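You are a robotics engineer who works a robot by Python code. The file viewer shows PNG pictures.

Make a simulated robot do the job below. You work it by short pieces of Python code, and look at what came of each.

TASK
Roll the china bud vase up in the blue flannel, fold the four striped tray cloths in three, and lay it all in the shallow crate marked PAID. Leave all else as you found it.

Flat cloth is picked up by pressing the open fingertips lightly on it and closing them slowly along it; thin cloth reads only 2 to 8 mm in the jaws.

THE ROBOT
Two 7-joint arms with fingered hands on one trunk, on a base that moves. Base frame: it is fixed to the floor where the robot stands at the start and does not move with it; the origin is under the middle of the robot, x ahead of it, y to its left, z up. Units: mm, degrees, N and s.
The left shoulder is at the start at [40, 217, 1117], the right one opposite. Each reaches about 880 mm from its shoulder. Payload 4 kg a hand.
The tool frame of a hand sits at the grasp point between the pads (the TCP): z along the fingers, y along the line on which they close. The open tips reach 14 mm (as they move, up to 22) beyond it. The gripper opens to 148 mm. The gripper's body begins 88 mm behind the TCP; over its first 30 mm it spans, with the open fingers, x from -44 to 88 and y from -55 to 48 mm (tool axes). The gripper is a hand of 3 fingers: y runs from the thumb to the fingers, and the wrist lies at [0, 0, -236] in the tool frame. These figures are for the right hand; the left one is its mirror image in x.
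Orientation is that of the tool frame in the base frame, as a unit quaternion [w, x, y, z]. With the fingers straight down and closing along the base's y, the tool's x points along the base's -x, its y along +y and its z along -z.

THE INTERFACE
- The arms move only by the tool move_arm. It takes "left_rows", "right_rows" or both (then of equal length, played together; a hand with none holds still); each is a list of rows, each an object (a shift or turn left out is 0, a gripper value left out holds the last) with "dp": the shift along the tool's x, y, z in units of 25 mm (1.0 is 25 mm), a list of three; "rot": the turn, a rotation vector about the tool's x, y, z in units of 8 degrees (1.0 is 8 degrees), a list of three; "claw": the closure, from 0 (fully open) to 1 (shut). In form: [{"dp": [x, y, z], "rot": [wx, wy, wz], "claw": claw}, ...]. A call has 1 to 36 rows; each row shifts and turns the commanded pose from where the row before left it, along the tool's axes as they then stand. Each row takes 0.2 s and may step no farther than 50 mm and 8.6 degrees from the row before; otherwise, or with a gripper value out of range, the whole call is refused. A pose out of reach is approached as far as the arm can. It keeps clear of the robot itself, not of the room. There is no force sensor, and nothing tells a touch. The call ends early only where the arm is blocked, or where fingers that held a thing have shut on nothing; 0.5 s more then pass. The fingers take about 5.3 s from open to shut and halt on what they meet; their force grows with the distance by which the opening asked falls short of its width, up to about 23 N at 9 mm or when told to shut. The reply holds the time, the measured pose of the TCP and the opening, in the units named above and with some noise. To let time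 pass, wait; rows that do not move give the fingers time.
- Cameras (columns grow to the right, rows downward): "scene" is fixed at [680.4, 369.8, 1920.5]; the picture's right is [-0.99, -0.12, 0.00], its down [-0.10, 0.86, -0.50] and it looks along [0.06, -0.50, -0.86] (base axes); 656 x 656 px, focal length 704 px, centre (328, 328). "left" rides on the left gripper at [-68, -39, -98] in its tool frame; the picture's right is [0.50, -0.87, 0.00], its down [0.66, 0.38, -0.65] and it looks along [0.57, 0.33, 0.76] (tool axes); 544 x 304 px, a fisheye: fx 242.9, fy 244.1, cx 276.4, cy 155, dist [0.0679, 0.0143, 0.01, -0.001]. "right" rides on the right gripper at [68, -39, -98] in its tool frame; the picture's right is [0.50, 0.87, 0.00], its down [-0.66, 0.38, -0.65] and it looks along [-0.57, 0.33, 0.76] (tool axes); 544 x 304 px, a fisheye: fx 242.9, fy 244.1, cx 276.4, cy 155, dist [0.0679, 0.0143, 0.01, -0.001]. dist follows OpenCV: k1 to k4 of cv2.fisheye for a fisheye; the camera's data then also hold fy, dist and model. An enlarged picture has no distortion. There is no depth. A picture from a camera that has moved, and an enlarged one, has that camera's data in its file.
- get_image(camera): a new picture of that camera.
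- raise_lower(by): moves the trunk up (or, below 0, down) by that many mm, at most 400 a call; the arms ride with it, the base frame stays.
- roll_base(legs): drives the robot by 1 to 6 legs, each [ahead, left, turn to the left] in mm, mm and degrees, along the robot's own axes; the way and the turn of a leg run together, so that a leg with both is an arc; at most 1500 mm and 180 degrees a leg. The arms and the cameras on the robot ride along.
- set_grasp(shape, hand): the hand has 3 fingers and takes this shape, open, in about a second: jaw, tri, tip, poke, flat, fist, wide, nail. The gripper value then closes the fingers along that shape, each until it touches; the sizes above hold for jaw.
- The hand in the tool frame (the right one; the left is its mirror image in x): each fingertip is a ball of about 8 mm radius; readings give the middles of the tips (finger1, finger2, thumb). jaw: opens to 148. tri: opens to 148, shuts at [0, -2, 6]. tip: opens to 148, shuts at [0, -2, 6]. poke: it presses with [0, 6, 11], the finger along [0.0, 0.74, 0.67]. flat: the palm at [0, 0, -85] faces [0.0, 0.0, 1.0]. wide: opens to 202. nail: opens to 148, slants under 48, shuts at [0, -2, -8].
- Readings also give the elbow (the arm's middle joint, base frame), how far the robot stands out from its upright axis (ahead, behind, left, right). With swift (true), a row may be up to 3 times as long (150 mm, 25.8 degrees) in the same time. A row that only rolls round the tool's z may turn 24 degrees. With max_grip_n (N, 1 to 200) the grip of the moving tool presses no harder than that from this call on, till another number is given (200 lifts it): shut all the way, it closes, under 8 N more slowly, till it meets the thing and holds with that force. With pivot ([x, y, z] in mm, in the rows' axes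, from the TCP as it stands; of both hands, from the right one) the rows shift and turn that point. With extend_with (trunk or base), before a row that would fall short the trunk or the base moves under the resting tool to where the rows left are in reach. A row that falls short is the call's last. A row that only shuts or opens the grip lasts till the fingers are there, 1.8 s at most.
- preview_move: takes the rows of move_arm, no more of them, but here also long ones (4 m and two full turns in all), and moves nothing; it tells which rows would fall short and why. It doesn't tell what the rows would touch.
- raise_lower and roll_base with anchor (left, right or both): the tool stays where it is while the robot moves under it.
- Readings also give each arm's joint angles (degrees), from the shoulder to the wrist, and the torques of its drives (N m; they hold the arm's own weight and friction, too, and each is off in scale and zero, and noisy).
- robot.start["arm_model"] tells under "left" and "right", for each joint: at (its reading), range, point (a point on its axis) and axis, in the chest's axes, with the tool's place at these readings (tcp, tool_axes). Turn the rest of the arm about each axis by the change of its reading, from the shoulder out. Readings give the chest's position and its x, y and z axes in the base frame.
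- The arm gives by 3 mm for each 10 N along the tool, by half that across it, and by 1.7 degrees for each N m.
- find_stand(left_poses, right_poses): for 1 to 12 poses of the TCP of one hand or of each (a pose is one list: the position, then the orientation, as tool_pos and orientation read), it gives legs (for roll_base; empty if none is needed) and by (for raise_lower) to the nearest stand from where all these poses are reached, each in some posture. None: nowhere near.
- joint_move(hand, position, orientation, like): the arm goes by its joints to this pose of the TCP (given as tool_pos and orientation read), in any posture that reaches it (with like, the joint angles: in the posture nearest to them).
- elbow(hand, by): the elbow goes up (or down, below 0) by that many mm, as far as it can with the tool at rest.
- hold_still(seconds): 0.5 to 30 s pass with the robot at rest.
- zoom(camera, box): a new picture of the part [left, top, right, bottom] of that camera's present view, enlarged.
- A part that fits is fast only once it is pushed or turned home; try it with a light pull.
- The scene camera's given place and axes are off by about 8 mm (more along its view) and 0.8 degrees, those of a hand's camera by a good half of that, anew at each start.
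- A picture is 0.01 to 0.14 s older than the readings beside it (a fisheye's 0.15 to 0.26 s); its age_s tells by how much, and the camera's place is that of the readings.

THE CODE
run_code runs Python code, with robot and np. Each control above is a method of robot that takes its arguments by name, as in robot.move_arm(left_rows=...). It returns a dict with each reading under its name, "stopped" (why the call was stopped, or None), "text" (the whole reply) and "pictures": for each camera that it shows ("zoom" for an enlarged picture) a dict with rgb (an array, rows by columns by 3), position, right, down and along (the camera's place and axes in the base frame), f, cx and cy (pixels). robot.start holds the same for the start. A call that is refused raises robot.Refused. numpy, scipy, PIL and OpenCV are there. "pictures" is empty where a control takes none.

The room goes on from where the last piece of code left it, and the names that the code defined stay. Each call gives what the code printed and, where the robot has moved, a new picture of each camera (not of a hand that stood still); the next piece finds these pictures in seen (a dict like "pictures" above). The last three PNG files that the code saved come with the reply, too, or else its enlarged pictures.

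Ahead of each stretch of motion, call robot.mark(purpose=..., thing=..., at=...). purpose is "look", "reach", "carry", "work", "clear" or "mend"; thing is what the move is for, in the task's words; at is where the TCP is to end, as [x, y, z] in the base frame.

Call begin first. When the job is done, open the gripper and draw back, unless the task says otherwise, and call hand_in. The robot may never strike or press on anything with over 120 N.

Request:
begin()

```text
The code runs in /workdir/runs/start0.
time: 0.0
left_tool_pos: [393.1, 225.0, 1086.4]
left_orientation: [-0.001, -0.001, 1.0, -0.001]
left_grip_width: 148.0
left_shape: jaw
left_fingertips: [[-71.0, 40.7, 6.1], [71.2, 40.6, 6.2], [-0.1, -82.2, 5.7]]
left_joint angles: [116.6, 47.8, -84.2, 114.5, -111.2, 132.5, -67.2]
left_joint torques: [13.51, -2.91, 5.58, -2.52, 0.01, 0.01, 0.07]
left_elbow: [278.0, 467.0, 1240.0]
right_tool_pos: [441.6, -98.2, 1045.1]
right_orientation: [-0.001, 0.002, 1.0, 0.0]
right_grip_width: 148.0
right_shape: jaw
right_fingertips: [[71.5, 41.6, 6.7], [-71.1, 41.3, 5.9], [0.3, -81.9, 6.1]]
right_joint angles: [106.0, 27.7, -80.6, 104.7, -117.4, 128.0, 124.7]
right_joint torques: [15.95, -0.51, 6.97, -0.7, 0.2, 0.26, 0.28]
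right_elbow: [363.0, -360.0, 1215.0]
trunk travel left (down, up): [-287.0, 218.0]
robot x, y, heading: [1.5, -0.8, -0.2]
stands out: [520.0, 280.0, 530.0, 420.0]
chest position: [4.9, 0.7, 1116.3]
chest axes: [[1.0, 0.0, -0.0044], [0.0, 1.0, -0.0006], [0.0044, 0.0006, 1.0]]
at 0 s; pictures: scene, right, left
```

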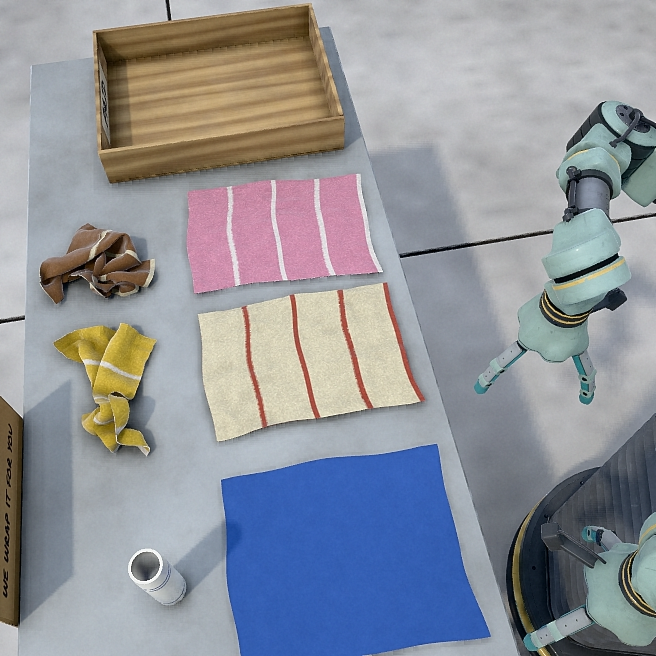

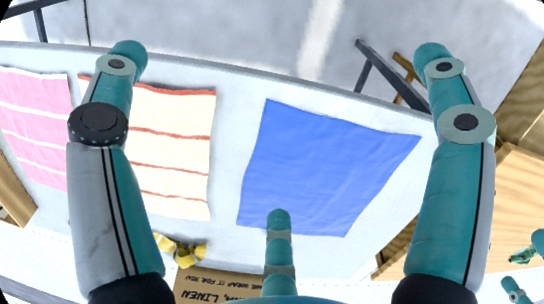

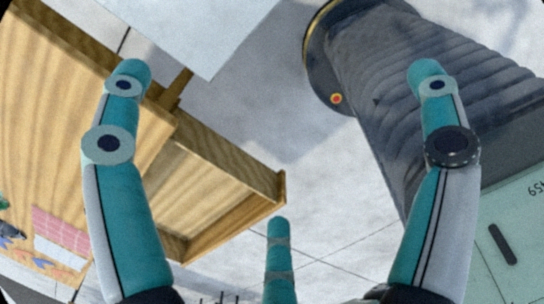

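```python
import json
s=robot.start
for k,v in s.items():
    if k not in('pictures','text'): print(k, v)
for c,p in s['pictures'].items():
    print(c,{k:(v if k!='rgb' else v.shape) for k,v in p.items()})
from PIL import Image
def save(p,name): Image.fromarray(np.array(p['rgb']).astype('uint8')).save(name)
z=robot.zoom(camera='scene',box=[60,0,380,200]); save(z['pictures']['zoom'],'a.png')
z=robot.zoom(camera='scene',box=[0,200,200,480]); save(z['pictures']['zoom'],'b.png')
z=robot.zoom(camera='scene',box=[0,400,256,656]); save(z['pictures']['zoom'],'c.png')
print({k:(v if k!='rgb' else v.shape) for k,v in z['pictures']['zoom'].items()})
```

```text
stopped None
time 0.0
left_tool_pos [393.1, 225.0, 1086.4]
left_orientation [-0.001, -0.001, 1.0, -0.001]
left_grip_width 148.0
left_shape jaw
left_fingertips [[-71.0, 40.7, 6.1], [71.2, 40.6, 6.2], [-0.1, -82.2, 5.7]]
left_joint angles [116.6, 47.8, -84.2, 114.5, -111.2, 132.5, -67.2]
left_joint torques [13.51, -2.91, 5.58, -2.52, 0.01, 0.01, 0.07]
left_elbow [278.0, 467.0, 1240.0]
right_tool_pos [441.6, -98.2, 1045.1]
right_orientation [-0.001, 0.002, 1.0, 0.0]
right_grip_width 148.0
right_shape jaw
right_fingertips [[71.5, 41.6, 6.7], [-71.1, 41.3, 5.9], [0.3, -81.9, 6.1]]
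right_joint angles [106.0, 27.7, -80.6, 104.7, -117.4, 128.0, 124.7]
right_joint torques [15.95, -0.51, 6.97, -0.7, 0.2, 0.26, 0.28]
right_elbow [363.0, -360.0, 1215.0]
trunk travel left (down, up) [-287.0, 218.0]
robot x, y, heading [1.5, -0.8, -0.2]
stands out [520.0, 280.0, 530.0, 420.0]
chest position [4.9, 0.7, 1116.3]
chest axes [[1.0, 0.0, -0.0044], [0.0, 1.0, -0.0006], [0.0044, 0.0006, 1.0]]
arm_model {'left': {'at': [116.6, 47.78, -84.16, 114.54, -111.15, 132.45, -67.15], 'range': [[-66.0, 170.0], [-23.0, 147.0], [-147.0, 147.0], [2.0, 144.0], [-164.0, 164.0], [-164.0, 164.0], [-172.0, 172.0]], 'point': [[35.1, 145.7, 1.1], [35.1, 215.9, 1.1], [100.8, 297.0, 34.4], [272.5, 466.2, 124.8], [323.8, 396.7, 161.4], [381.8, 223.7, 210.2], [382.3, 223.7, 155.2]], 'axis': [[0.0, -1.0, -0.0006], [-0.4516, -0.0005, 0.8922], [-0.5995, -0.7404, -0.3039], [0.5164, -0.0678, -0.8536], [-0.3072, 0.9159, -0.2586], [0.3305, 0.7989, 0.5026], [-0.0078, 0.0002, 1.0]], 'slides': [False, False, False, False, False, False, False], 'tcp': [383.7, 223.6, -25.4], 'tool_axes': [[-1.0, -0.0023, -0.0078], [-0.0023, 1.0, -0.0002], [0.0078, -0.0002, -1.0]]}, 'right': {'at': [106.04, 27.66, -80.55, 104.73, -117.4, 127.96, 124.7], 'range': [[-66.0, 170.0], [-23.0, 147.0], [-147.0, 147.0], [2.0, 144.0], [-164.0, 164.0], [-164.0, 164.0], [-172.0, 172.0]], 'point': [[35.1, -147.1, 0.9], [35.1, -217.2, 0.8], [128.3, -268.1, 28.0], [357.5, -360.6, 100.1], [399.8, -281.8, 128.5], [430.9, -100.0, 169.0], [431.3, -99.9, 114.0]], 'axis': [[0.0, -1.0, -0.0006], [0.2805, 0.0006, -0.9599], [0.8501, -0.4644, 0.2482], [-0.3499, -0.146, 0.9254], [0.1645, 0.9629, 0.2141], [-0.4873, 0.7144, -0.5022], [0.0069, 0.0019, -1.0]], 'slides': [False, False, False, False, False, False, False], 'tcp': [432.5, -99.5, -66.7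], 'tool_axes': [[-1.0, 0.003, -0.0069], [0.003, 1.0, 0.0019], [0.0069, 0.0019, -1.0]]}}
scene {'position': array([ 680.4,  369.8, 1920.5]), 'right': array([-0.993, -0.118,  0.   ]), 'down': array([-0.102 ,  0.8587, -0.5022]), 'along': array([ 0.0593, -0.4987, -0.8647]), 'f': 704.0, 'cx': 328.0, 'cy': 328.0, 'age_s': 0.052, 'rgb': (656, 656, 3)}
right {'position': array([ 373.2, -138. , 1143.7]), 'right': array([-0.4968,  0.8678,  0.002 ]), 'down': array([0.6576, 0.3749, 0.6534]), 'along': array([ 0.5664,  0.3259, -0.7569]), 'f': 242.9, 'cx': 276.4, 'cy': 155.0, 'fy': 244.1, 'dist': array([ 0.0679,  0.0143,  0.01  , -0.001 ]), 'model': 'fisheye', 'age_s': 0.228, 'rgb': (304, 544, 3)}
left {'position': array([ 461.8,  185.5, 1184.5]), 'right': array([-0.4986, -0.8669,  0.0009]), 'down': array([-0.6556,  0.3778,  0.6538]), 'along': array([-0.5671,  0.3253, -0.7567]), 'f': 242.9, 'cx': 276.4, 'cy': 155.0, 'fy': 244.1, 'dist': array([ 0.0679,  0.0143,  0.01  , -0.001 ]), 'model': 'fisheye', 'age_s': 0.191, 'rgb': (304, 544, 3)}
{'position': array([ 680.4,  369.8, 1920.5]), 'right': array([-0.993, -0.118,  0.   ]), 'down': array([-0.102 ,  0.8587, -0.5022]), 'along': array([ 0.0593, -0.4987, -0.8647]), 'f': 1803.9, 'cx': 840.5, 'cy': -184.5, 'age_s': 0.052, 'rgb': (656, 656, 3)}
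at 0 s; pictures: a.png, b.png, c.png
```

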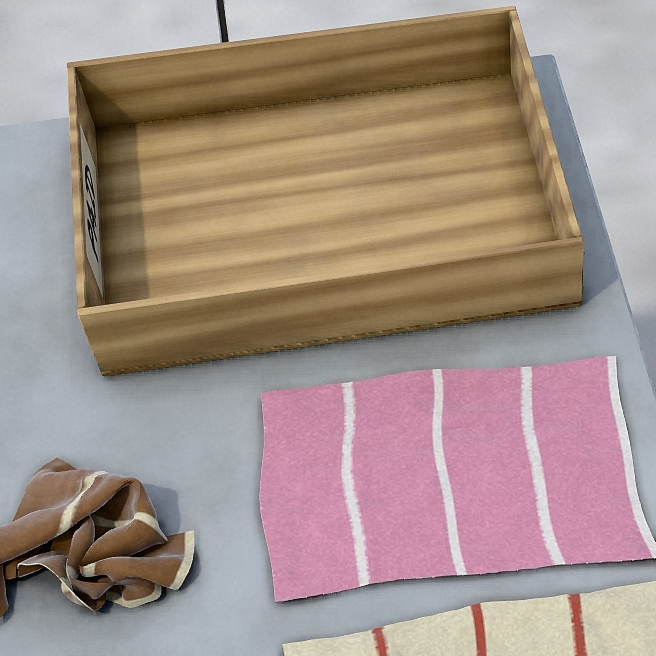

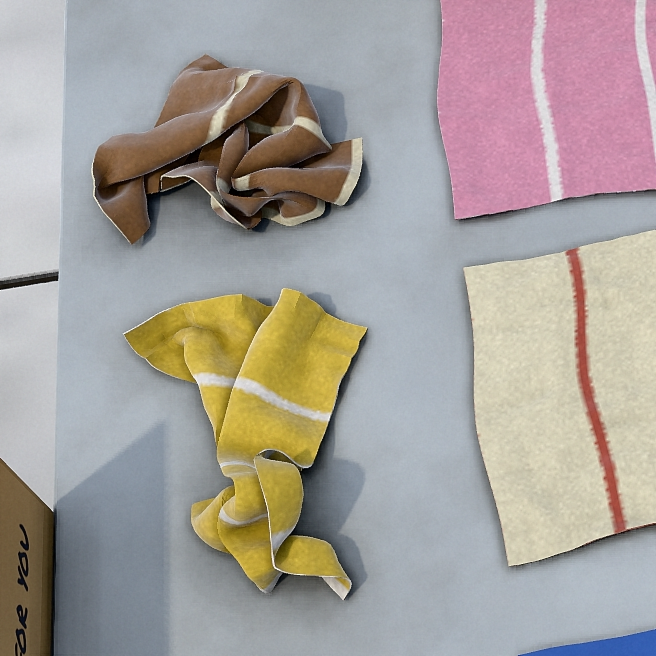

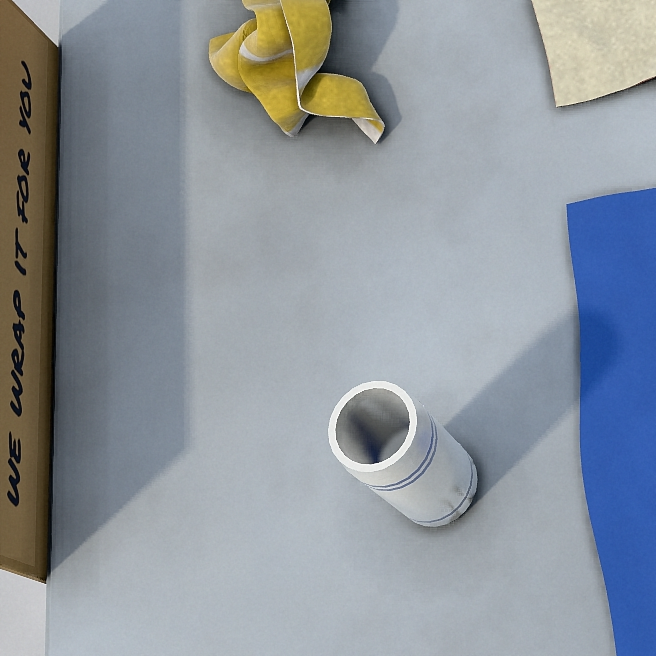

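```python
import cv2, pickle
from scipy.spatial.transform import Rotation as Rot
np.set_printoptions(precision=1,suppress=True,linewidth=160)
def ray(p,u,v):
    if p.get('model')=='fisheye':
        K=np.array([[p['f'],0,p['cx']],[0,p['fy'],p['cy']],[0,0,1.]])
        x,y=cv2.fisheye.undistortPoints(np.array([[[u,v]]],float),K,np.array(p['dist'],float))[0,0]
    else:
        x=(u-p['cx'])/p['f'];y=(v-p['cy'])/p.get('fy',p['f'])
    d=np.array(p['along'])+x*np.array(p['right'])+y*np.array(p['down'])
    return np.array(p['position'],float),d/np.linalg.norm(d)
def onz(p,u,v,z):
    o,d=ray(p,u,v);return o+d*(z-o[2])/d[2]
def proj(p,X):
    X=np.atleast_2d(np.array(X,float))-p['position']
    c=np.stack([X@p['right'],X@p['down'],X@p['along']],1)
    if p.get('model')=='fisheye':
        r=np.hypot(c[:,0],c[:,1]);th=np.arctan2(r,c[:,2]);k=p['dist']
        td=th*(1+k[0]*th**2+k[1]*th**4+k[2]*th**6+k[3]*th**8)
        return np.stack([p['cx']+p['f']*td*c[:,0]/(r+1e-9),p['cy']+p['fy']*td*c[:,1]/(r+1e-9)],1)
    return np.stack([p['cx']+p['f']*c[:,0]/c[:,2],p['cy']+p.get('fy',p['f'])*c[:,1]/c[:,2]],1)
def tri(*rs):
    A=np.zeros((3,3));b=np.zeros(3)
    for o,d in rs:
        M=np.eye(3)-np.outer(d,d);A+=M;b+=M@o
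    X=np.linalg.solve(A,b)
    return X,[np.linalg.norm(np.cross(X-o,d)) for o,d in rs]
def zoom(cam,box,name=None):
    p=robot.zoom(camera=cam,box=[int(b) for b in box])['pictures']['zoom']
    if name: save(p,name)
    return p
S0=robot.get_image(camera='scene')['pictures']['scene']
R0=robot.get_image(camera='right')['pictures']['right']
zr=zoom('right',[130,60,450,300],'a.png')
zs=zoom('scene',[170,270,556,656],'b.png')
zl=zoom('left',[40,0,400,280],'c.png')
for p in(zr,zs,zl):print({k:(v if k!='rgb' else v.shape) for k,v in p.items()})
```

```text
{'position': array([ 373.2, -138. , 1143.7]), 'right': array([-0.5,  0.9,  0. ]), 'down': array([0.7, 0.4, 0.7]), 'along': array([ 0.6,  0.3, -0.8]), 'f': 328.3, 'cx': 242.5, 'cy': 223.7, 'age_s': 0.228, 'rgb': (544, 544, 3)}
{'position': array([ 680.4,  369.8, 1920.5]), 'right': array([-1. , -0.1,  0. ]), 'down': array([-0.1,  0.9, -0.5]), 'along': array([ 0.1, -0.5, -0.9]), 'f': 1196.4, 'cx': 268.5, 'cy': 98.6, 'age_s': 0.052, 'rgb': (656, 656, 3)}
{'position': array([ 461.8,  185.5, 1184.5]), 'right': array([-0.5, -0.9,  0. ]), 'down': array([-0.7,  0.4,  0.7]), 'along': array([-0.6,  0.3, -0.8]), 'f': 261.4, 'cx': 383.3, 'cy': 300.8, 'age_s': 0.191, 'rgb': (544, 544, 3)}
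at 0 s; pictures: a.png, b.png, c.png
```

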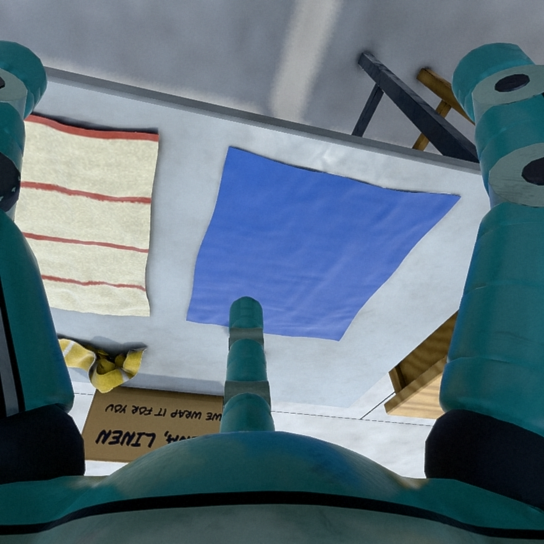

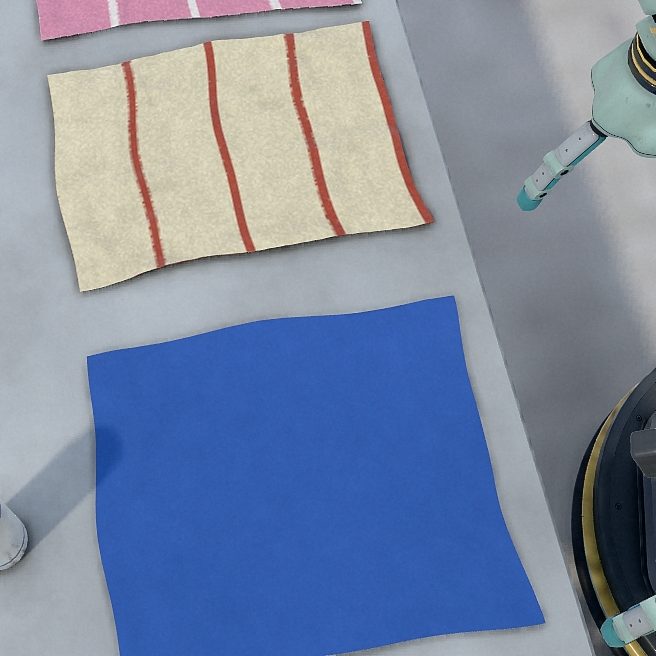

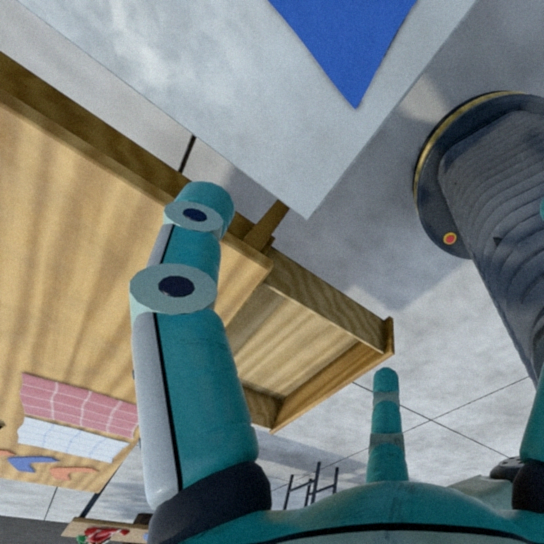

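```python
pairs={'fl_nearR':((455,296),(229.5,146.5)),'fl_nearL':((545,624),(461,195.5)),'fl_farR':((87,356),(187,320)),'cr_nearL':((434,222),(160,134)),'cr_farL':((81,292),(150,317))}
for k,(a,b) in pairs.items():
    print(k,tri(ray(zs,*a),ray(zr,*b)))
print(tri(ray(zs,545,624),ray(zl,356,108)),tri(ray(zr,461,195.5),ray(zl,356,108)))
print(robot.start['text'][:200])
help(robot)
```

```text
fl_nearR (array([542. , -67. , 801.8]), [np.float64(8.475991955637095), np.float64(8.47599195563725)])
fl_nearL (array([453.5, 219.2, 807.9]), [np.float64(6.761380758475949), np.float64(6.761380758475993)])
fl_farR (array([893.5,  34.2, 799. ]), [np.float64(6.39025863416687), np.float64(6.390258634167012)])
cr_nearL (array([ 567.3, -143. ,  800.7]), [np.float64(9.087209460045072), np.float64(9.087209460044921)])
cr_farL (array([912.6, -29.1, 801.8]), [np.float64(5.058938221331889), np.float64(5.058938221331851)])
(array([457.5, 222.3, 820.7]), [np.float64(6.027878833940108), np.float64(6.027878833940109)]) (array([450.4, 228.3, 801.9]), [np.float64(1.7665686720434035), np.float64(1.7665686720433855)])
time: 0.0
left_tool_pos: [393.1, 225.0, 1086.4]
left_orientation: [-0.001, -0.001, 1.0, -0.001]
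left_grip_width: 148.0
left_shape: jaw
left_fingertips: [[-71.0, 40.7, 6.1], [71.2, 40.6, 6.2], [-0.1, -
Help on Robot in module __main__ object:

class Robot(builtins.object)
 |  Methods defined here:
 |
 |  __copy__ lambda self, *memo
 |
 |  __deepcopy__ lambda self, *memo
 |
 |  __getattr__(self, name)
 |
 |  __init__(self)
 |      Initialize self.  See help(type(self)) for accurate signature.
 |
 |  ----------------------------------------------------------------------
 |  Data descriptors defined here:
 |
 |  __dict__
 |      dictionary for instance variables
 |
 |  __weakref__
 |      list of weak references to the object
 |
 |  ----------------------------------------------------------------------
 |  Data and other attributes defined here:
 |
 |  Refused = <class '__main__.Refused'>
at 0 s; pictures: none, as the robot has not moved
```

```python
def topdown(p,x0,x1,y0,y1,z,s=1.0,grid=50,name=None,marks=[]):
    # image: up = +x, left = +y
    xs=np.arange(x1,x0,-1/s);ys=np.arange(y1,y0,-1/s)
    X,Y=np.meshgrid(xs,ys,indexing='ij')
    P=np.stack([X.ravel(),Y.ravel(),np.full(X.size,z)],1)
    uv=proj(p,P).astype('float32')
    back=((P-p['position'])@p['along'])<0
    uv[back]=-10
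    im=cv2.remap(np.array(p['rgb']).astype('uint8'),uv[:,0].reshape(X.shape),uv[:,1].reshape(X.shape),cv2.INTER_CUBIC)
    if grid:
        ov=im.copy()
        for x in np.arange(np.ceil(x0/grid)*grid,x1,grid):
            r=int(round((x1-x)*s));cv2.line(ov,(0,r),(im.shape[1],r),(0,0,0),1)
        for y in np.arange(np.ceil(y0/grid)*grid,y1,grid):
            c=int(round((y1-y)*s));cv2.line(ov,(c,0),(c,im.shape[0]),(0,0,0),1)
        im=cv2.addWeighted(im,.75,ov,.25,0)
        for x in np.arange(np.ceil(x0/grid)*grid,x1,grid):
            cv2.putText(im,str(int(x)),(2,int((x1-x)*s)-2),0,.38,(200,0,0),1,cv2.LINE_AA)
        for y in np.arange(np.ceil(y0/grid)*grid,y1,grid):
            cv2.putText(im,str(int(y)),(int((y1-y)*s)+1,10),0,.38,(200,0,0),1,cv2.LINE_AA)
    for m in marks:
        cv2.circle(im,(int(round((y1-m[1])*s)),int(round((x1-m[0])*s))),4,(0,255,0),1,cv2.LINE_AA)
    if name: Image.fromarray(im).save(name)
    return im
topdown(S0,380,1320,-1150,400,800,s=0.8,name='a.png');
topdown(R0,380,1320,-1150,400,800,s=0.8,name='b.png');
L0=robot.get_image(camera='left')['pictures']['left']
topdown(L0,100,1320,-400,1000,800,s=0.7,name='c.png');
```

```text
at 0 s; pictures: a.png, b.png, c.png
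```

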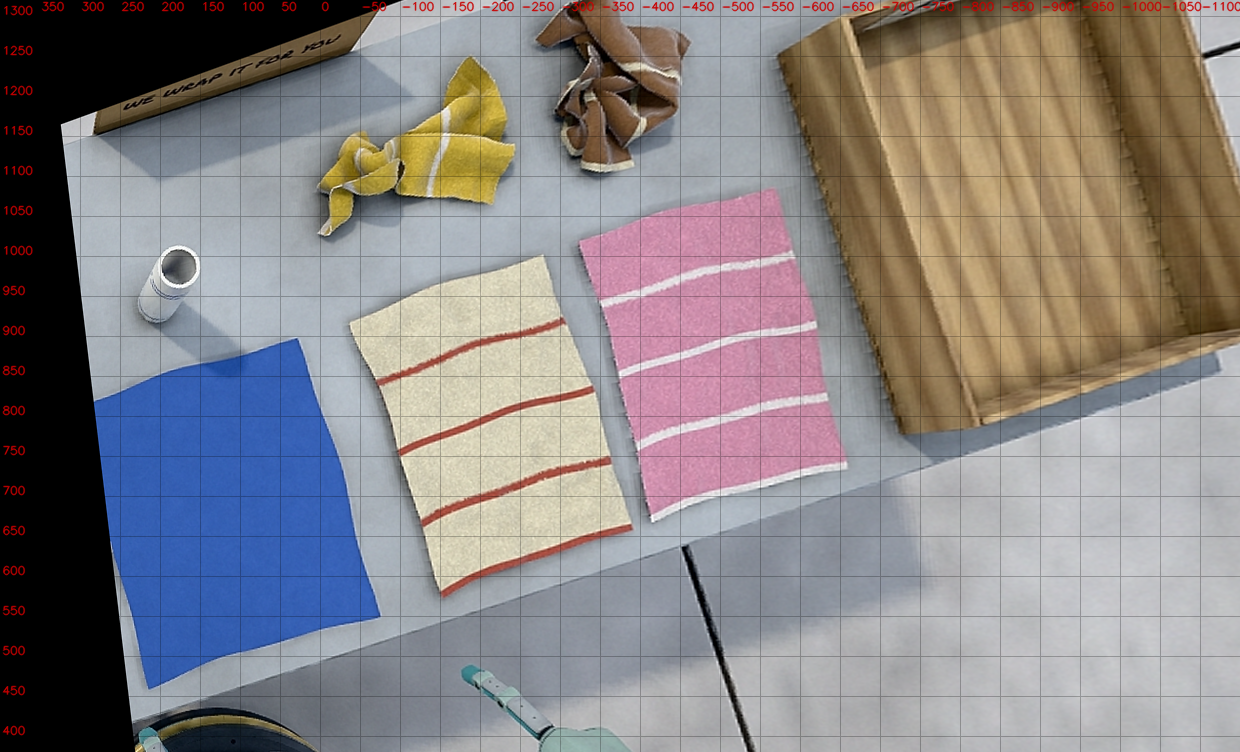

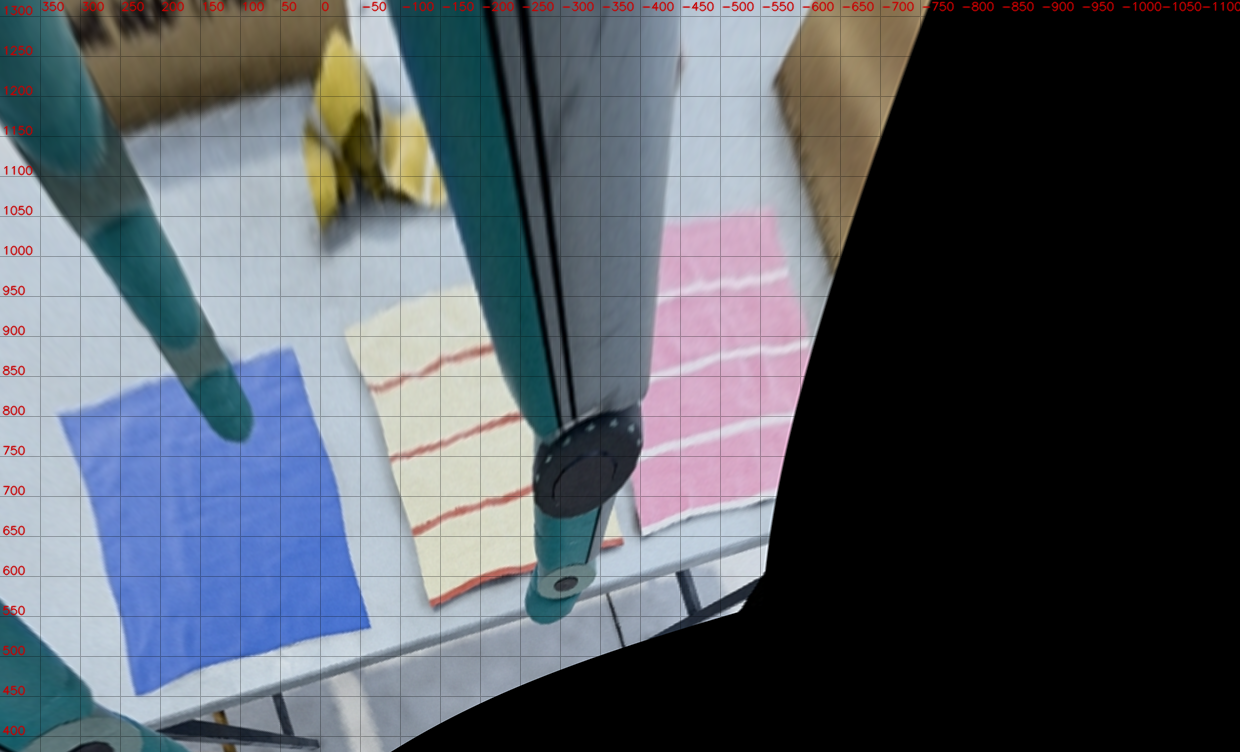

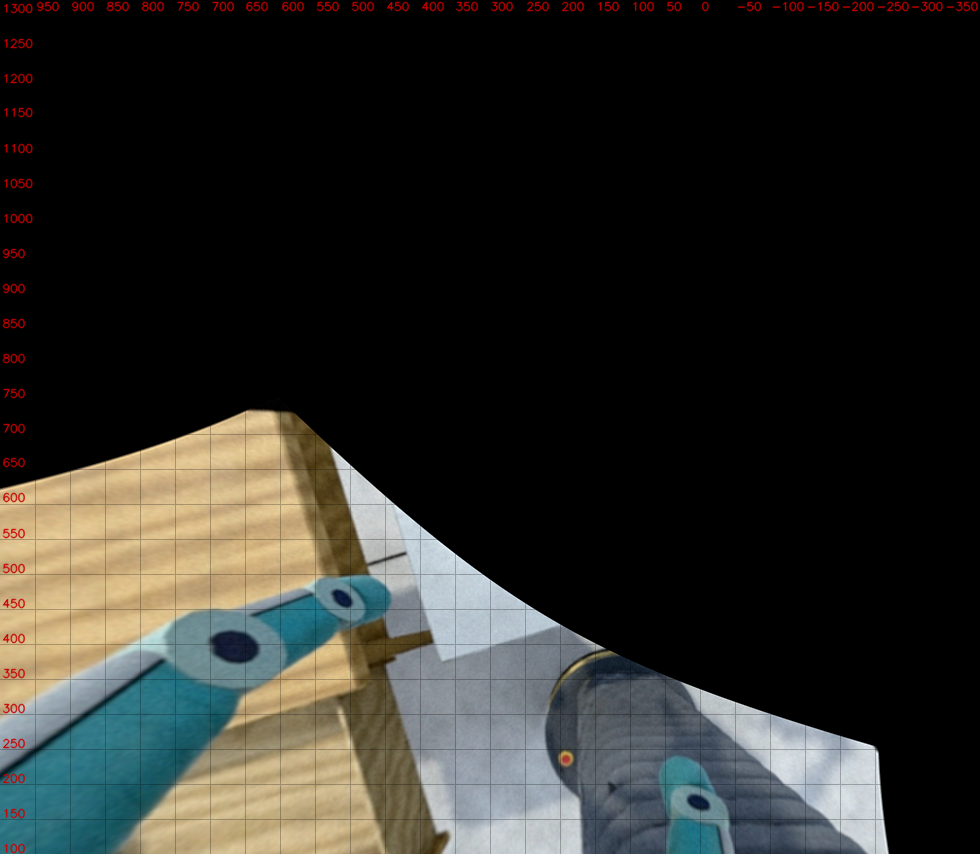

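```python
zb=zoom('scene',[456,400,656,656],'a.png')
zh=zoom('scene',[456,90,656,420],'b.png')
im=np.vstack([cv2.resize(np.array(p['rgb']),None,fx=2,fy=2,interpolation=cv2.INTER_CUBIC) for p in(R0,L0)]);Image.fromarray(im).save('c.png')
```

```text
at 0 s; pictures: a.png, b.png, c.png
```

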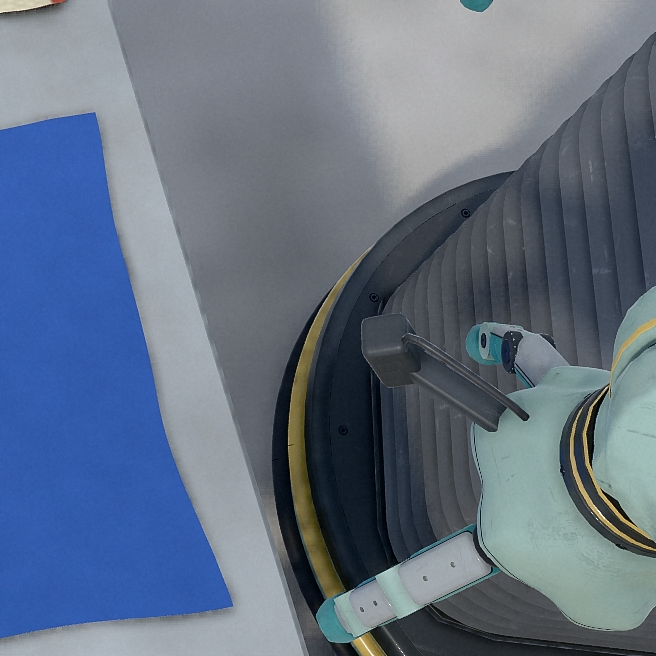

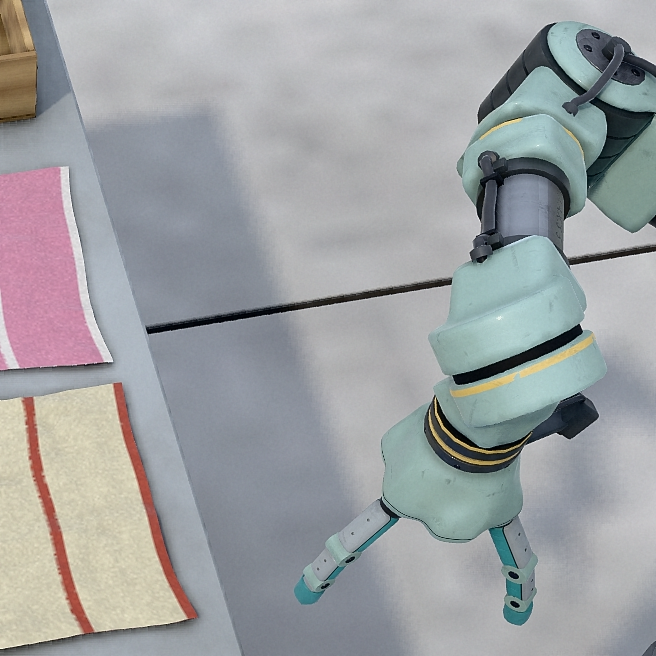

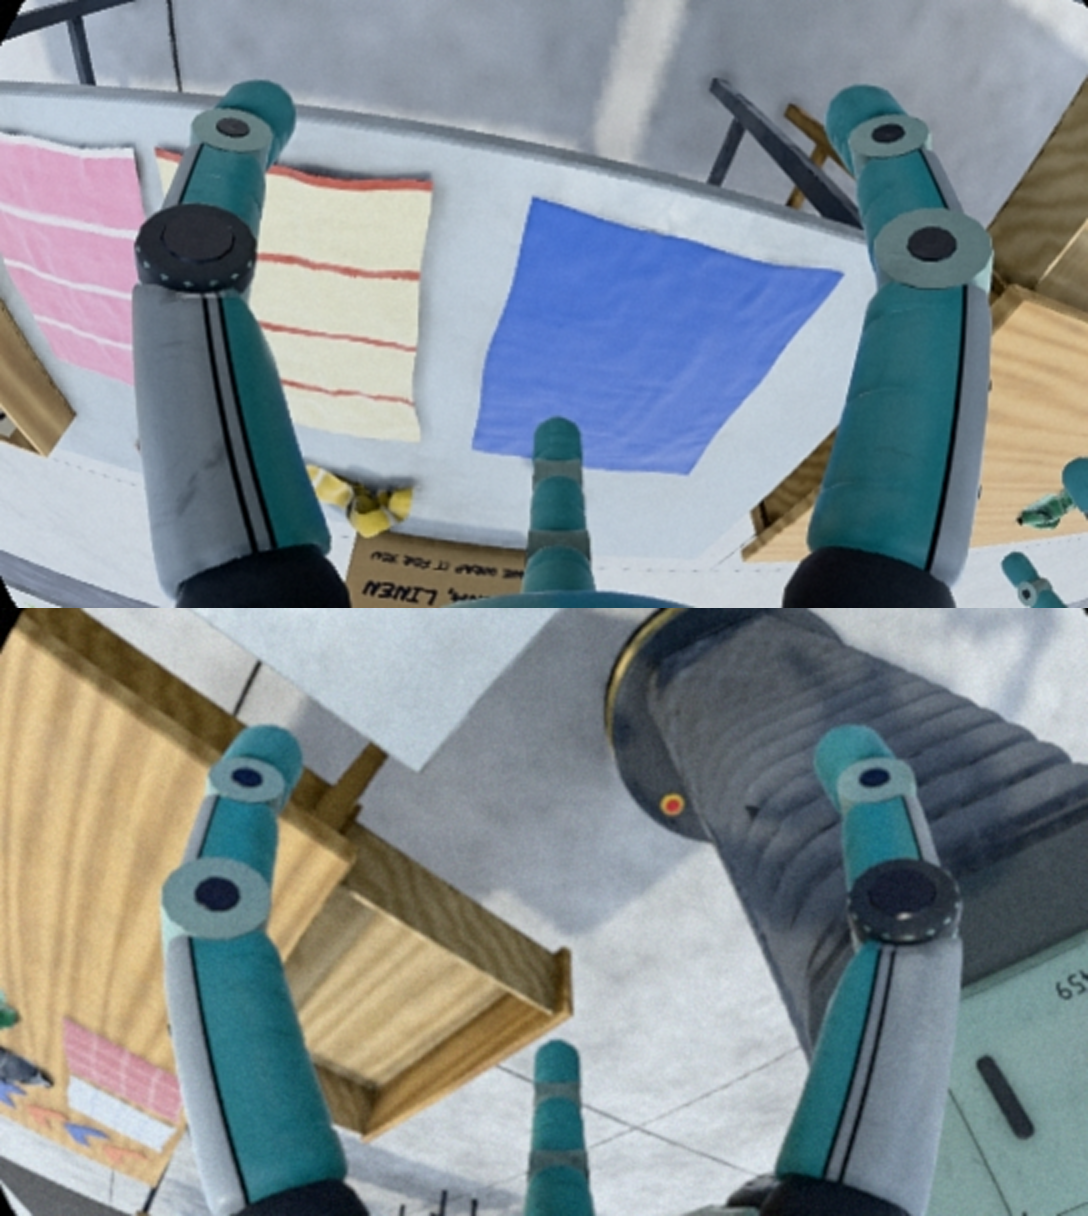

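```python
A=np.radians(16.7)
RT=np.array([[np.cos(A),-np.sin(A),0],[np.sin(A),np.cos(A),0],[0,0,1]])  # table->base
def T(p): return RT.T@np.array(p,float)
def B(p): return RT@np.array(p,float)
print('leg foot',T(onz(R0,715/2,82/2,0)),'bar',T(onz(R0,738/2,120/2,120)),T(onz(R0,715/2,185/2,120)))
print('right leg',T(onz(R0,130/2,0,0)),T(onz(R0,75/2,20/2,120)),T(onz(R0,88/2,85/2,120)))
print('edge',[T(onz(R0,u/2,v/2,800)) for u,v in[(20,92),(330,113),(600,163),(850,238)]])
print('edge scene',[T(onz(S0,u,v,800)) for u,v in[(330,27),(400,256),(520,645),(31,66),(19,650)]])
print('corner L',T(onz(L0,419/2,(771-608)/2,800)))
print('drawer',[T(onz(L0,u/2,(v-608)/2,z)) for u,v,z in[(568,952,750),(570,1015,750),(353,852,800),(353,852,750)]])
for z in(100,200,300): print('base',z,onz(zb,273,480,z),onz(zb,378,480,z))
print('vase',T(onz(S0,171,590,800)))
def topT(p,u0,u1,v0,v1,z,s=1.0,grid=50,name=None,marks=[]):
    q=dict(p)
    for k in('position','right','down','along'): q[k]=RT.T@np.array(p[k],float)
    return topdown(q,u0,u1,v0,v1,z,s,grid,name,marks)
topT(S0,400,1250,-1400,300,800,s=0.8,name='a.png');
```

```text
leg foot [502.7 199.5   0. ] bar [547.1 237.1 120. ] [711.9 249.3 120. ]
right leg [  532.7 -1260.2     0. ] [  558.6 -1332.9   120. ] [  720.1 -1334.4   120. ]
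edge [array([ 463.5, -696.4,  800. ]), array([ 455.7, -377.5,  800. ]), array([ 456. , -169.9,  800. ]), array([461.2,  73.7, 800. ])]
edge scene [array([  494.1, -1321.1,   800. ]), array([ 479. , -618.6,  800. ]), array([462.1,  92.8, 800. ]), array([ 1210.2, -1303.4,   800. ]), array([1181.9,  -26.4,  800. ])]
corner L [465.  244.3 800. ]
drawer [array([184.8, 345.2, 750. ]), array([ 92.6, 434.4, 750. ]), array([467.9, 358.7, 800. ]), array([464.2, 399.5, 750. ])]
base 100 [281.3   1.6 100. ] [181.1 -10.3 100. ]
base 200 [303.2  21.8 200. ] [208.5  10.6 200. ]
base 300 [325.2  42.  300. ] [235.9  31.4 300. ]
vase [959.  -71.6 800. ]
at 0 s; pictures: a.png
```

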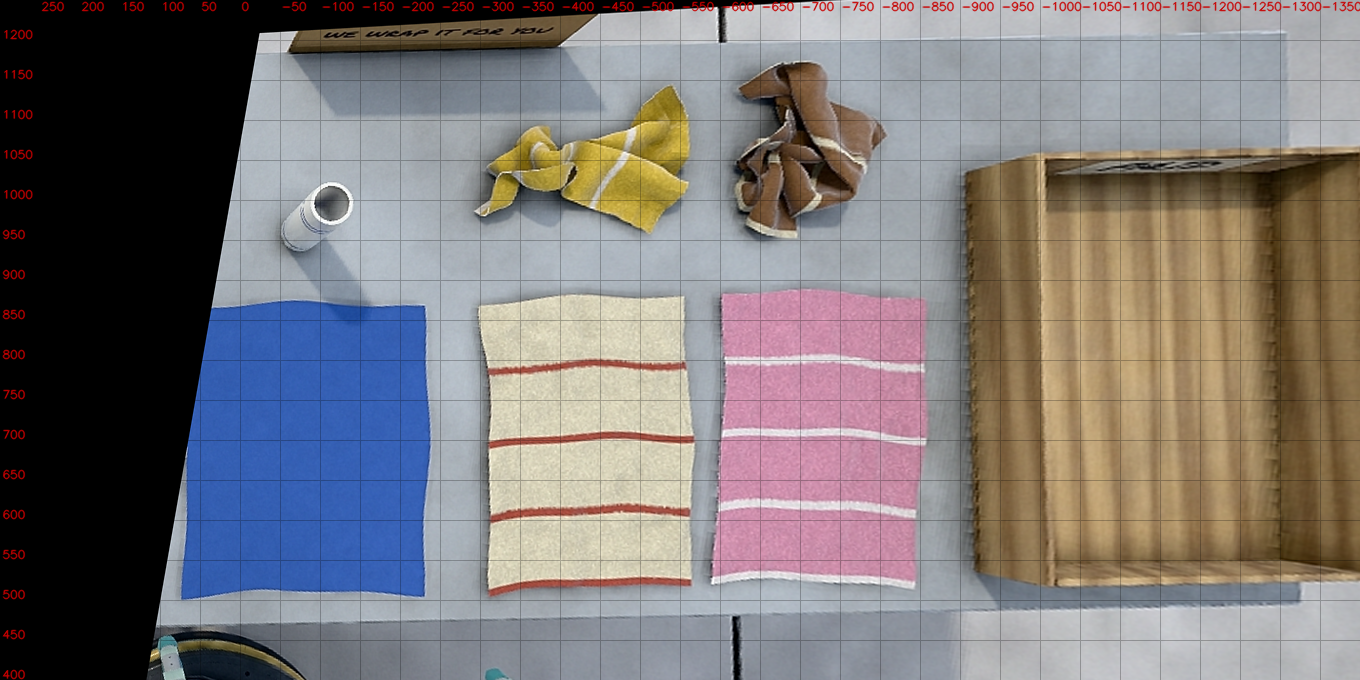

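```python
from scipy.optimize import least_squares
AM=robot.start['arm_model']
def fk(h,q):
    m=AM[h];R=np.eye(3);t=np.zeros(3);pts=[]
    for i in range(7):
        a=np.array(m['axis'][i]);a=a/np.linalg.norm(a);p=np.array(m['point'][i])
        pts.append(R@p+t)
        Ri=Rot.from_rotvec(a*np.radians(q[i]-m['at'][i])).as_matrix()
        t=R@(p-Ri@p)+t;R=R@Ri
    return R@np.array(m['tcp'])+t,R@np.array(m['tool_axes']).T,pts
def ik(h,p,R,q0,w=0.02):
    rg=np.array(AM[h]['range']);q0=np.clip(q0,rg[:,0]+3.1,rg[:,1]-3.1)
    def f(q):
        P,Q,_=fk(h,q)
        return np.r_[P-p,200*Rot.from_matrix(R.T@Q).as_rotvec(),w*(q-q0)]
    r=least_squares(f,q0,bounds=(rg[:,0]+3,rg[:,1]-3),max_nfev=60)
    return r.x,np.linalg.norm(r.fun[:6])
def Rz(a): return Rot.from_euler('z',a,degrees=True).as_matrix()
def Ry(a): return Rot.from_euler('y',a,degrees=True).as_matrix()
def Rx(a): return Rot.from_euler('x',a,degrees=True).as_matrix()
DOWN=np.array([[-1,0,0],[0,1,0],[0,0,-1.]])
def ori(yaw,fwd=0,side=0):
    # yaw: heading of tool y (thumb->fingers) from +U toward +V; fwd: tips lean to +U; side: tips lean to +V
    return Rx(side)@Ry(-fwd)@Rz(yaw-90)@DOWN
print(ori(0),ori(0,30)[:,2],ori(0,0,30)[:,2])
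for h in('left','right'):
    P,Q,pts=fk(h,AM[h]['at']);print(P,np.array(pts))
zv=zoom('scene',[110,530,210,630],'a.png')
```

```text
[[-0.  1.  0.]
 [ 1.  0.  0.]
 [ 0.  0. -1.]] [ 0.5  0.  -0.9] [ 0.   0.5 -0.9]
[383.7 223.6 -25.4] [[ 35.1 145.7   1.1]
 [ 35.1 215.9   1.1]
 [100.8 297.   34.4]
 [272.5 466.2 124.8]
 [323.8 396.7 161.4]
 [381.8 223.7 210.2]
 [382.3 223.7 155.2]]
[432.5 -99.5 -66.7] [[  35.1 -147.1    0.9]
 [  35.1 -217.2    0.8]
 [ 128.3 -268.1   28. ]
 [ 357.5 -360.6  100.1]
 [ 399.8 -281.8  128.5]
 [ 430.9 -100.   169. ]
 [ 431.3  -99.9  114. ]]
at 0 s; pictures: a.png
```

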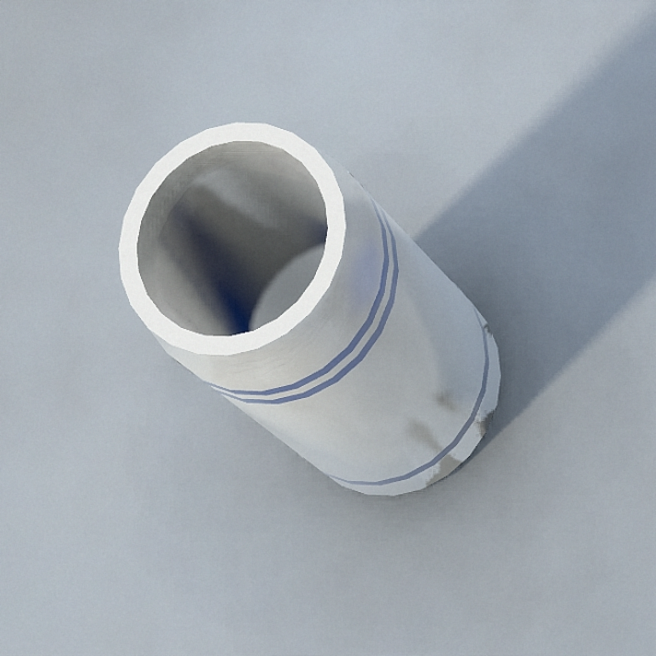

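```python
b=onz(zv,392,385,800);o,d=ray(zv,233,239)
t=((b-o)[:2]@d[:2])/(d[:2]@d[:2]);top=o+t*d
print(T(b),T(top),'dia',2*114/zv['f']*((top-o)@zv['along']),2*108/zv['f']*((b-o)@zv['along']))
Q0={h:np.array(AM[h]['at']) for h in AM}
def chk(h,st,zc,poses,q=None):
    q=Q0[h] if q is None else q
    for n,p,R in poses:
        c=np.array([st[0]+5,st[1],zc])
        q,e=ik(h,np.array(p)-c,R,q)
        _,_,pts=fk(h,q)
        print(' ',h,n,'err %.1f'%e,q.round(0),'elb',(pts[3]+c).round(0),'wr',(pts[5]+c).round(0))
    return q
def Rhor(pitch,yaw=0): # right hand, tool z=+U, x up
    return Rz(yaw)@Ry(pitch)@np.array([[0,0,1],[0,-1,0],[1,0,0.]])
def Rrail(pitch): # tool z=+U, y down
    return Ry(pitch)@np.array([[0,0,1],[-1,0,0],[0,-1,0.]])
print(np.linalg.det(Rhor(0)),np.linalg.det(Rrail(0)),Rrail(0),ori(0,90))
for st,zc in[((130,-80),1050),((180,-80),1116)]:
    print(st,zc)
    chk('right',st,zc,[('pre',(800,-110,960),Rhor(25,15)),('vase',(959,-72,880),Rhor(25,15)),('lay',(600,-80,830),ori(0,0,25)),('pinch',(505,-185,815),ori(0)),('over',(650,-185,850),ori(0,-20))])
    chk('left',st,zc,[('pinch',(505,25,815),ori(0)),('over',(650,25,850),ori(0,-20)),('pinch b',(505,25,815),ori(180))])
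    for h in('right','left'):
        chk(h,st,zc,[('rail0',(600,-80,885),Rrail(15)),('rail1',(960,-80,865),Rrail(15))])
```

```text
[960.7 -73.8 800. ] [961.  -73.6 962.5] dia 45.7028631785937 49.877352931490826
1.0 1.0 [[ 0.  0.  1.]
 [-1.  0.  0.]
 [ 0. -1.  0.]] [[-0.  0.  1.]
 [ 1.  0.  0.]
 [-0.  1. -0.]]
(130, -80) 1050
  right pre err 156.1 [  41.  -20.   28.   91. -161.   86.  169.] elb [ 420. -185.  807.] wr [ 650. -300.  917.]
  right vase err 31.4 [ 85. -18. 101.   5. -93. -27.  94.] elb [ 524. -210. 1013.] wr [ 786. -116.  991.]
  right lay err 116.7 [ 109.  -20.  144.   75.  -66. -113.   -7.] elb [ 508. -189. 1142.] wr [ 718. -297.  992.]
  right pinch err 122.2 [126. -20. 144. 129. -76. -78. -67.] elb [ 467. -189. 1237.] wr [ 504. -370. 1028.]
  right over err 38.8 [ 106.  -20.  144.   43.  -95. -124.   36.] elb [ 513. -189. 1123.] wr [ 784. -205. 1059.]
  left pinch err 0.0 [  95.   32.  -97.  126. -120.  102. -117.] elb [ 495.  303. 1078.] wr [ 505.   25. 1051.]
  left over err 3.0 [ 104.   15. -114.   68.  -90.  109. -169.] elb [ 522.  207. 1126.] wr [ 727.   25. 1072.]
  left pinch b err 0.2 [  68.   28.  -64.  126. -159.  150.   31.] elb [488. 282. 942.] wr [ 505.   25. 1051.]
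  right rail0 err 34.2 [ 129.  -20. -136.  132. -161.  103.  132.] elb [ 445. -153. 1245.] wr [387. -59. 988.]
  right rail1 err 0.6 [  94.  -10. -144.   46. -161.   46.  111.] elb [ 528. -219. 1056.] wr [733. -80. 927.]
  left rail0 err 34.3 [ 129.  -20. -136.  132. -161.  103.  133.] elb [ 445.   -9. 1246.] wr [ 387. -101.  988.]
  left rail1 err 0.8 [  94.   -9. -144.   46. -161.   46.  111.] elb [ 528.   59. 1056.] wr [733. -81. 927.]
(180, -80) 1116
  right pre err 147.8 [  29.  -20.   25.  102. -161.   90.  169.] elb [ 413. -184.  826.] wr [ 640. -305.  936.]
  right vase err 66.0 [  79.  -20.  112.    5. -115.  -24.  103.] elb [ 565. -198. 1041.] wr [821. -98. 995.]
  right lay err 130.6 [ 104.  -20.  144.   96.  -58. -108.  -36.] elb [ 565. -189. 1179.] wr [ 676. -342.  974.]
  right pinch err 120.1 [114. -20. 144. 141. -54. -81. -91.] elb [ 549. -189. 1238.] wr [ 482. -366. 1032.]
  right over err 68.0 [ 101.  -20.  144.   53.  -97. -115.   24.] elb [ 567. -189. 1161.] wr [ 816. -236. 1042.]
  left pinch err 0.0 [  88.   31. -103.  135. -131.   98. -105.] elb [ 549.  297. 1098.] wr [ 505.   25. 1051.]
  left over err 0.0 [  90.   23.  -99.   83. -107.  111. -157.] elb [ 569.  249. 1115.] wr [ 731.   25. 1071.]
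  left pinch b err 0.0 [  61.   29.  -71.  135. -161.  141.   43.] elb [515. 291. 965.] wr [ 505.   25. 1051.]
  right rail0 err 64.0 [ 119.  -20. -133.  133. -161.  111.  129.] elb [ 523. -152. 1263.] wr [ 411.  -54. 1026.]
  right rail1 err 24.2 [  93.  -10. -144.   55. -161.   55.  109.] elb [ 577. -216. 1111.] wr [747. -62. 951.]
  left rail0 err 64.0 [ 119.  -20. -133.  133. -161.  111.  129.] elb [ 523.  -10. 1263.] wr [ 411. -107. 1026.]
  left rail1 err 24.4 [  93.  -10. -144.   55. -161.   55.  109.] elb [ 578.   55. 1112.] wr [747. -98. 951.]
at 0 s; pictures: none, as the robot has not moved
```

```python
from scipy.interpolate import PchipInterpolator
def q2R(q): return Rot.from_quat([q[1],q[2],q[3],q[0]]).as_matrix()
def R2q(R): x,y,z,w=Rot.from_matrix(R).as_quat();return [w,x,y,z]
H=('left','right')
last=dict(robot.start);cmd={};claw={'left':0.,'right':0.};LOG=[]
def meas(h,r=None):
    r=r or last
    return T(r[h+'_tool_pos']),RT.T@q2R(r[h+'_orientation'])
def sync(hs=H):
    for h in hs: cmd[h]=meas(h)
sync()
def dense(p0,R0,c0,wps,n=40):
    # wps: list of (p,R,claw); None keeps the last.  returns dense samples, per-waypoint index
    Ps=[np.array(p0,float)];Rs=[R0];Cs=[c0]
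    for w in wps:
        Ps.append(Ps[-1] if w[0] is None else np.array(w[0],float));Rs.append(Rs[-1] if len(w)<2 or w[1] is None else w[1]);Cs.append(Cs[-1] if len(w)<3 or w[2] is None else w[2])
    return np.array(Ps),Rs,np.array(Cs)
def plan(paths,v=30,w=7.5,start=None,ease=True,nmin=1,cr=0.036):
    """paths {hand:[(p,R,claw),..]} equal length; v mm/row, w deg/row -> {hand:[(p,R,c)]}"""
    D={h:dense(*(start[h] if start else (*cmd[h],claw[h])),paths[h]) for h in paths}
    K=len(next(iter(paths.values())));dur=[]
    vs=v if np.ndim(v) else [v]*K
    for k in range(K):
        d=0.3
        for P,Rs,C in D.values():
            d=max(d,np.linalg.norm(P[k+1]-P[k])/vs[k],np.degrees(Rot.from_matrix(Rs[k].T@Rs[k+1]).magnitude())/w,abs(C[k+1]-C[k])/cr)
        dur.append(d)
    tk=np.r_[0,np.cumsum(dur)]
    N=max(nmin,int(np.ceil(tk[-1]+(1.5 if ease else 0))))
    while True:
        if ease and N>=4:
            sp=np.ones(N);sp[0]=sp[-1]=.4;sp[1]=sp[-2]=.85
        else: sp=np.ones(N)
        ts=np.cumsum(sp)/sp.sum()*tk[-1];out={};ok=True
        for h,(P,Rs,C) in D.items():
            if K>1: pp=PchipInterpolator(tk,P)(ts)
            else: pp=P[0]+np.outer(ts/tk[-1],P[1]-P[0])
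            L=[];pl,Rl=P[0],Rs[0]
            for t,p in zip(ts,pp):
                k=min(K-1,np.searchsorted(tk,t-1e-9)-1);k=max(k,0);f=(t-tk[k])/dur[k]
                R=Rs[k]@Rot.from_rotvec(f*Rot.from_matrix(Rs[k].T@Rs[k+1]).as_rotvec()).as_matrix()
                if np.linalg.norm(p-pl)>49 or np.degrees(Rot.from_matrix(Rl.T@R).magnitude())>8.5: ok=False
                L.append((p,R,C[k]+f*(C[k+1]-C[k])));pl,Rl=p,R
            out[h]=L
        if ok: return out
        N+=1
def torows(p,R,L):
    rows=[]
    for P,Q,c in L:
        rows.append({'dp':[float(x) for x in R.T@(P-p)/25],'rot':[float(x) for x in np.degrees(Rot.from_matrix(R.T@Q).as_rotvec())/8],'claw':float(np.clip(c,0,1))});p,R=P,Q
    return rows
def show(hs=H):
    for h in hs:
        p,R=meas(h);e=p-cmd[h][0]
        print(h,'t',last['time'],'pos',p,'err',e,'%.1fdeg'%np.degrees(Rot.from_matrix(R.T@cmd[h][1]).magnitude()),'w',last[h+'_grip_width'],'q',np.round(last[h+'_joint angles']).astype(int).tolist(),'elb',T(last[h+'_elbow']).round(),'tips',last[h+'_fingertips'])
def upd(r):
    last.update({k:v for k,v in r.items() if k!='pictures'});LOG.append(r)
    if r.get('stopped'): print('STOPPED',r['stopped']);print(r['text'][:600])
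def run(tr,quiet=False,**kw):
    N=len(next(iter(tr.values())));nc=int(np.ceil(N/36));step=int(np.ceil(N/nc))
    for i in range(0,N,step):
        a={h+'_rows':torows(*cmd[h],tr[h][i:i+step]) for h in tr}
        r=robot.move_arm(**a,**kw);upd(r)
        for h in tr: 
            p,R,c=tr[h][min(N,i+step)-1];cmd[h]=(p,R);claw[h]=c
        if r.get('stopped'):
            show(list(tr));raise RuntimeError('stopped')
    if not quiet: show(list(tr))
    return r
def go(v=30,w=7.5,ease=True,nmin=1,cr=0.036,kw={},quiet=False,**paths): return run(plan(paths,v,w,ease=ease,nmin=nmin,cr=cr),quiet,**kw)
def stand():
    x,y,hd=last['robot x, y, heading'];p=T([x,y,0]);return p[0],p[1],hd-np.degrees(A)
def prev(paths,st=None,dz=0):
    # preview waypoints (long rows); st: pretend the robot stood there (table axes, heading 0)
    a={}
    for h,wps in paths.items():
        P,Rs,C=dense(*cmd[h],claw[h],wps);L=[]
        for p,R,c in zip(P[1:],Rs[1:],C[1:]):
            if st is not None:
                u,v_,hd=stand();M=Rz(hd);p=M@(p-np.array([st[0],st[1],dz]))+np.array([u,v_,0]);R=M@R
            L.append((p,R,c))
        a[h+'_rows']=torows(*cmd[h],L)
    r=robot.preview_move(**a);print(r['text']);return r
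def mark(purpose,thing,p): robot.mark(purpose=purpose,thing=thing,at=[float(x) for x in B(p)])
st=(110,-200)
Rv=ori(80,65)
print(ori(90,65))
Rv=Rz(-10)@ori(90,65)
r=prev({'left':[((800,-45,960),Rv),((959,-73,890),Rv),((930,-73,990),Rv),((700,-80,950),ori(135,30,-12)),((600,-80,830),ori(180,0,-25)),((505,25,815),ori(120)),((650,25,850),ori(120,-20))]},st)
print(r.keys())
```

```text
[[-0.4  0.   0.9]
 [ 0.   1.   0. ]
 [-0.9  0.  -0.4]]
left hand would fall short: row 1, 2 (row 1: joint 5 at its end (1 is at the shoulder); short by 38.0 mm and 7.0 degrees; another posture of the arm reaches the last pose; with extend_with the robot looks for a place from which the rows are in reach)
left fingertips at the last pose, as now bent (base frame): [[578.0, 293.0, 832.0], [462.0, 222.0, 874.0], [578.0, 151.0, 832.0]]
dict_keys(['stopped', 'text', 'left hand would fall short', 'left fingertips at the last pose, as now bent (base frame)', 'pictures'])
at 0 s; pictures: scene
```

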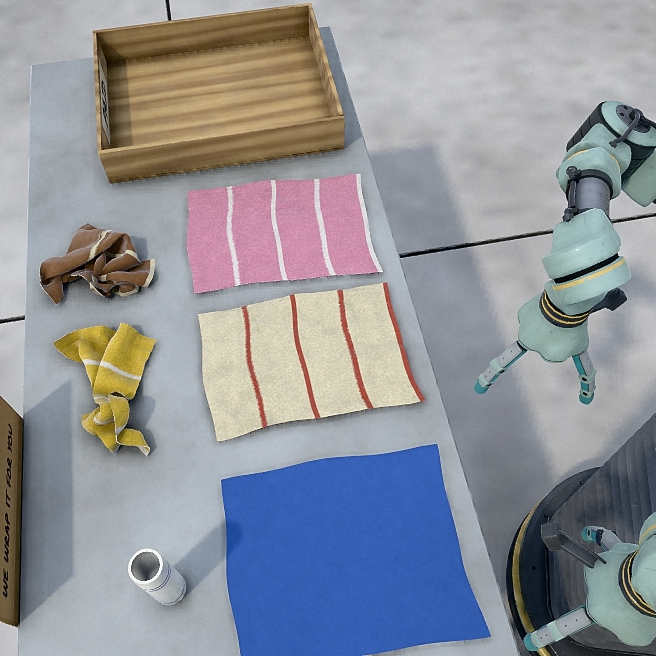

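```python
def prev(paths,st=None,dz=0,verbose=True):
    a={}
    for h,wps in paths.items():
        P,Rs,C=dense(*cmd[h],claw[h],wps);L=[]
        for p,R,c in zip(P[1:],Rs[1:],C[1:]):
            if st is not None:
                u,v_,hd=stand();M=Rz(hd);p=M@(p-np.array([st[0],st[1],dz]))+np.array([u,v_,0]);R=M@R
            L.append((p,R,c))
        a[h+'_rows']=torows(*cmd[h],L)
    r=robot.preview_move(**a);t='\n'.join(l for l in r['text'].split('\n') if 'fingertips' not in l)
    if verbose: print(t)
    return t
for dz in(0,-80,-160):
  for fw in(65,55):
    Rv=Rz(-10)@ori(90,fw)
    print(dz,fw,end=': ')
    prev({'left':[((850,-55,935),Rv),((959,-73,890),Rv),((930,-73,990),Rv),((700,-80,950),ori(135,30,-12)),((600,-80,830),ori(180,0,fw-90)),((505,25,815),ori(120)),((650,25,850),ori(120,-20))]},st,dz)
```

```text
0 65: left hand would fall short: row 1, 2 (row 1: joint 5 at its end (1 is at the shoulder); short by 35.0 mm and 6.0 degrees; another posture of the arm reaches the last pose; with extend_with the robot looks for a place from which the rows are in reach)
0 55: every row is in reach
-80 65: every row is in reach
-80 55: every row is in reach
-160 65: every row is in reach
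-160 55: every row is in reach
at 0 s; pictures: scene
```

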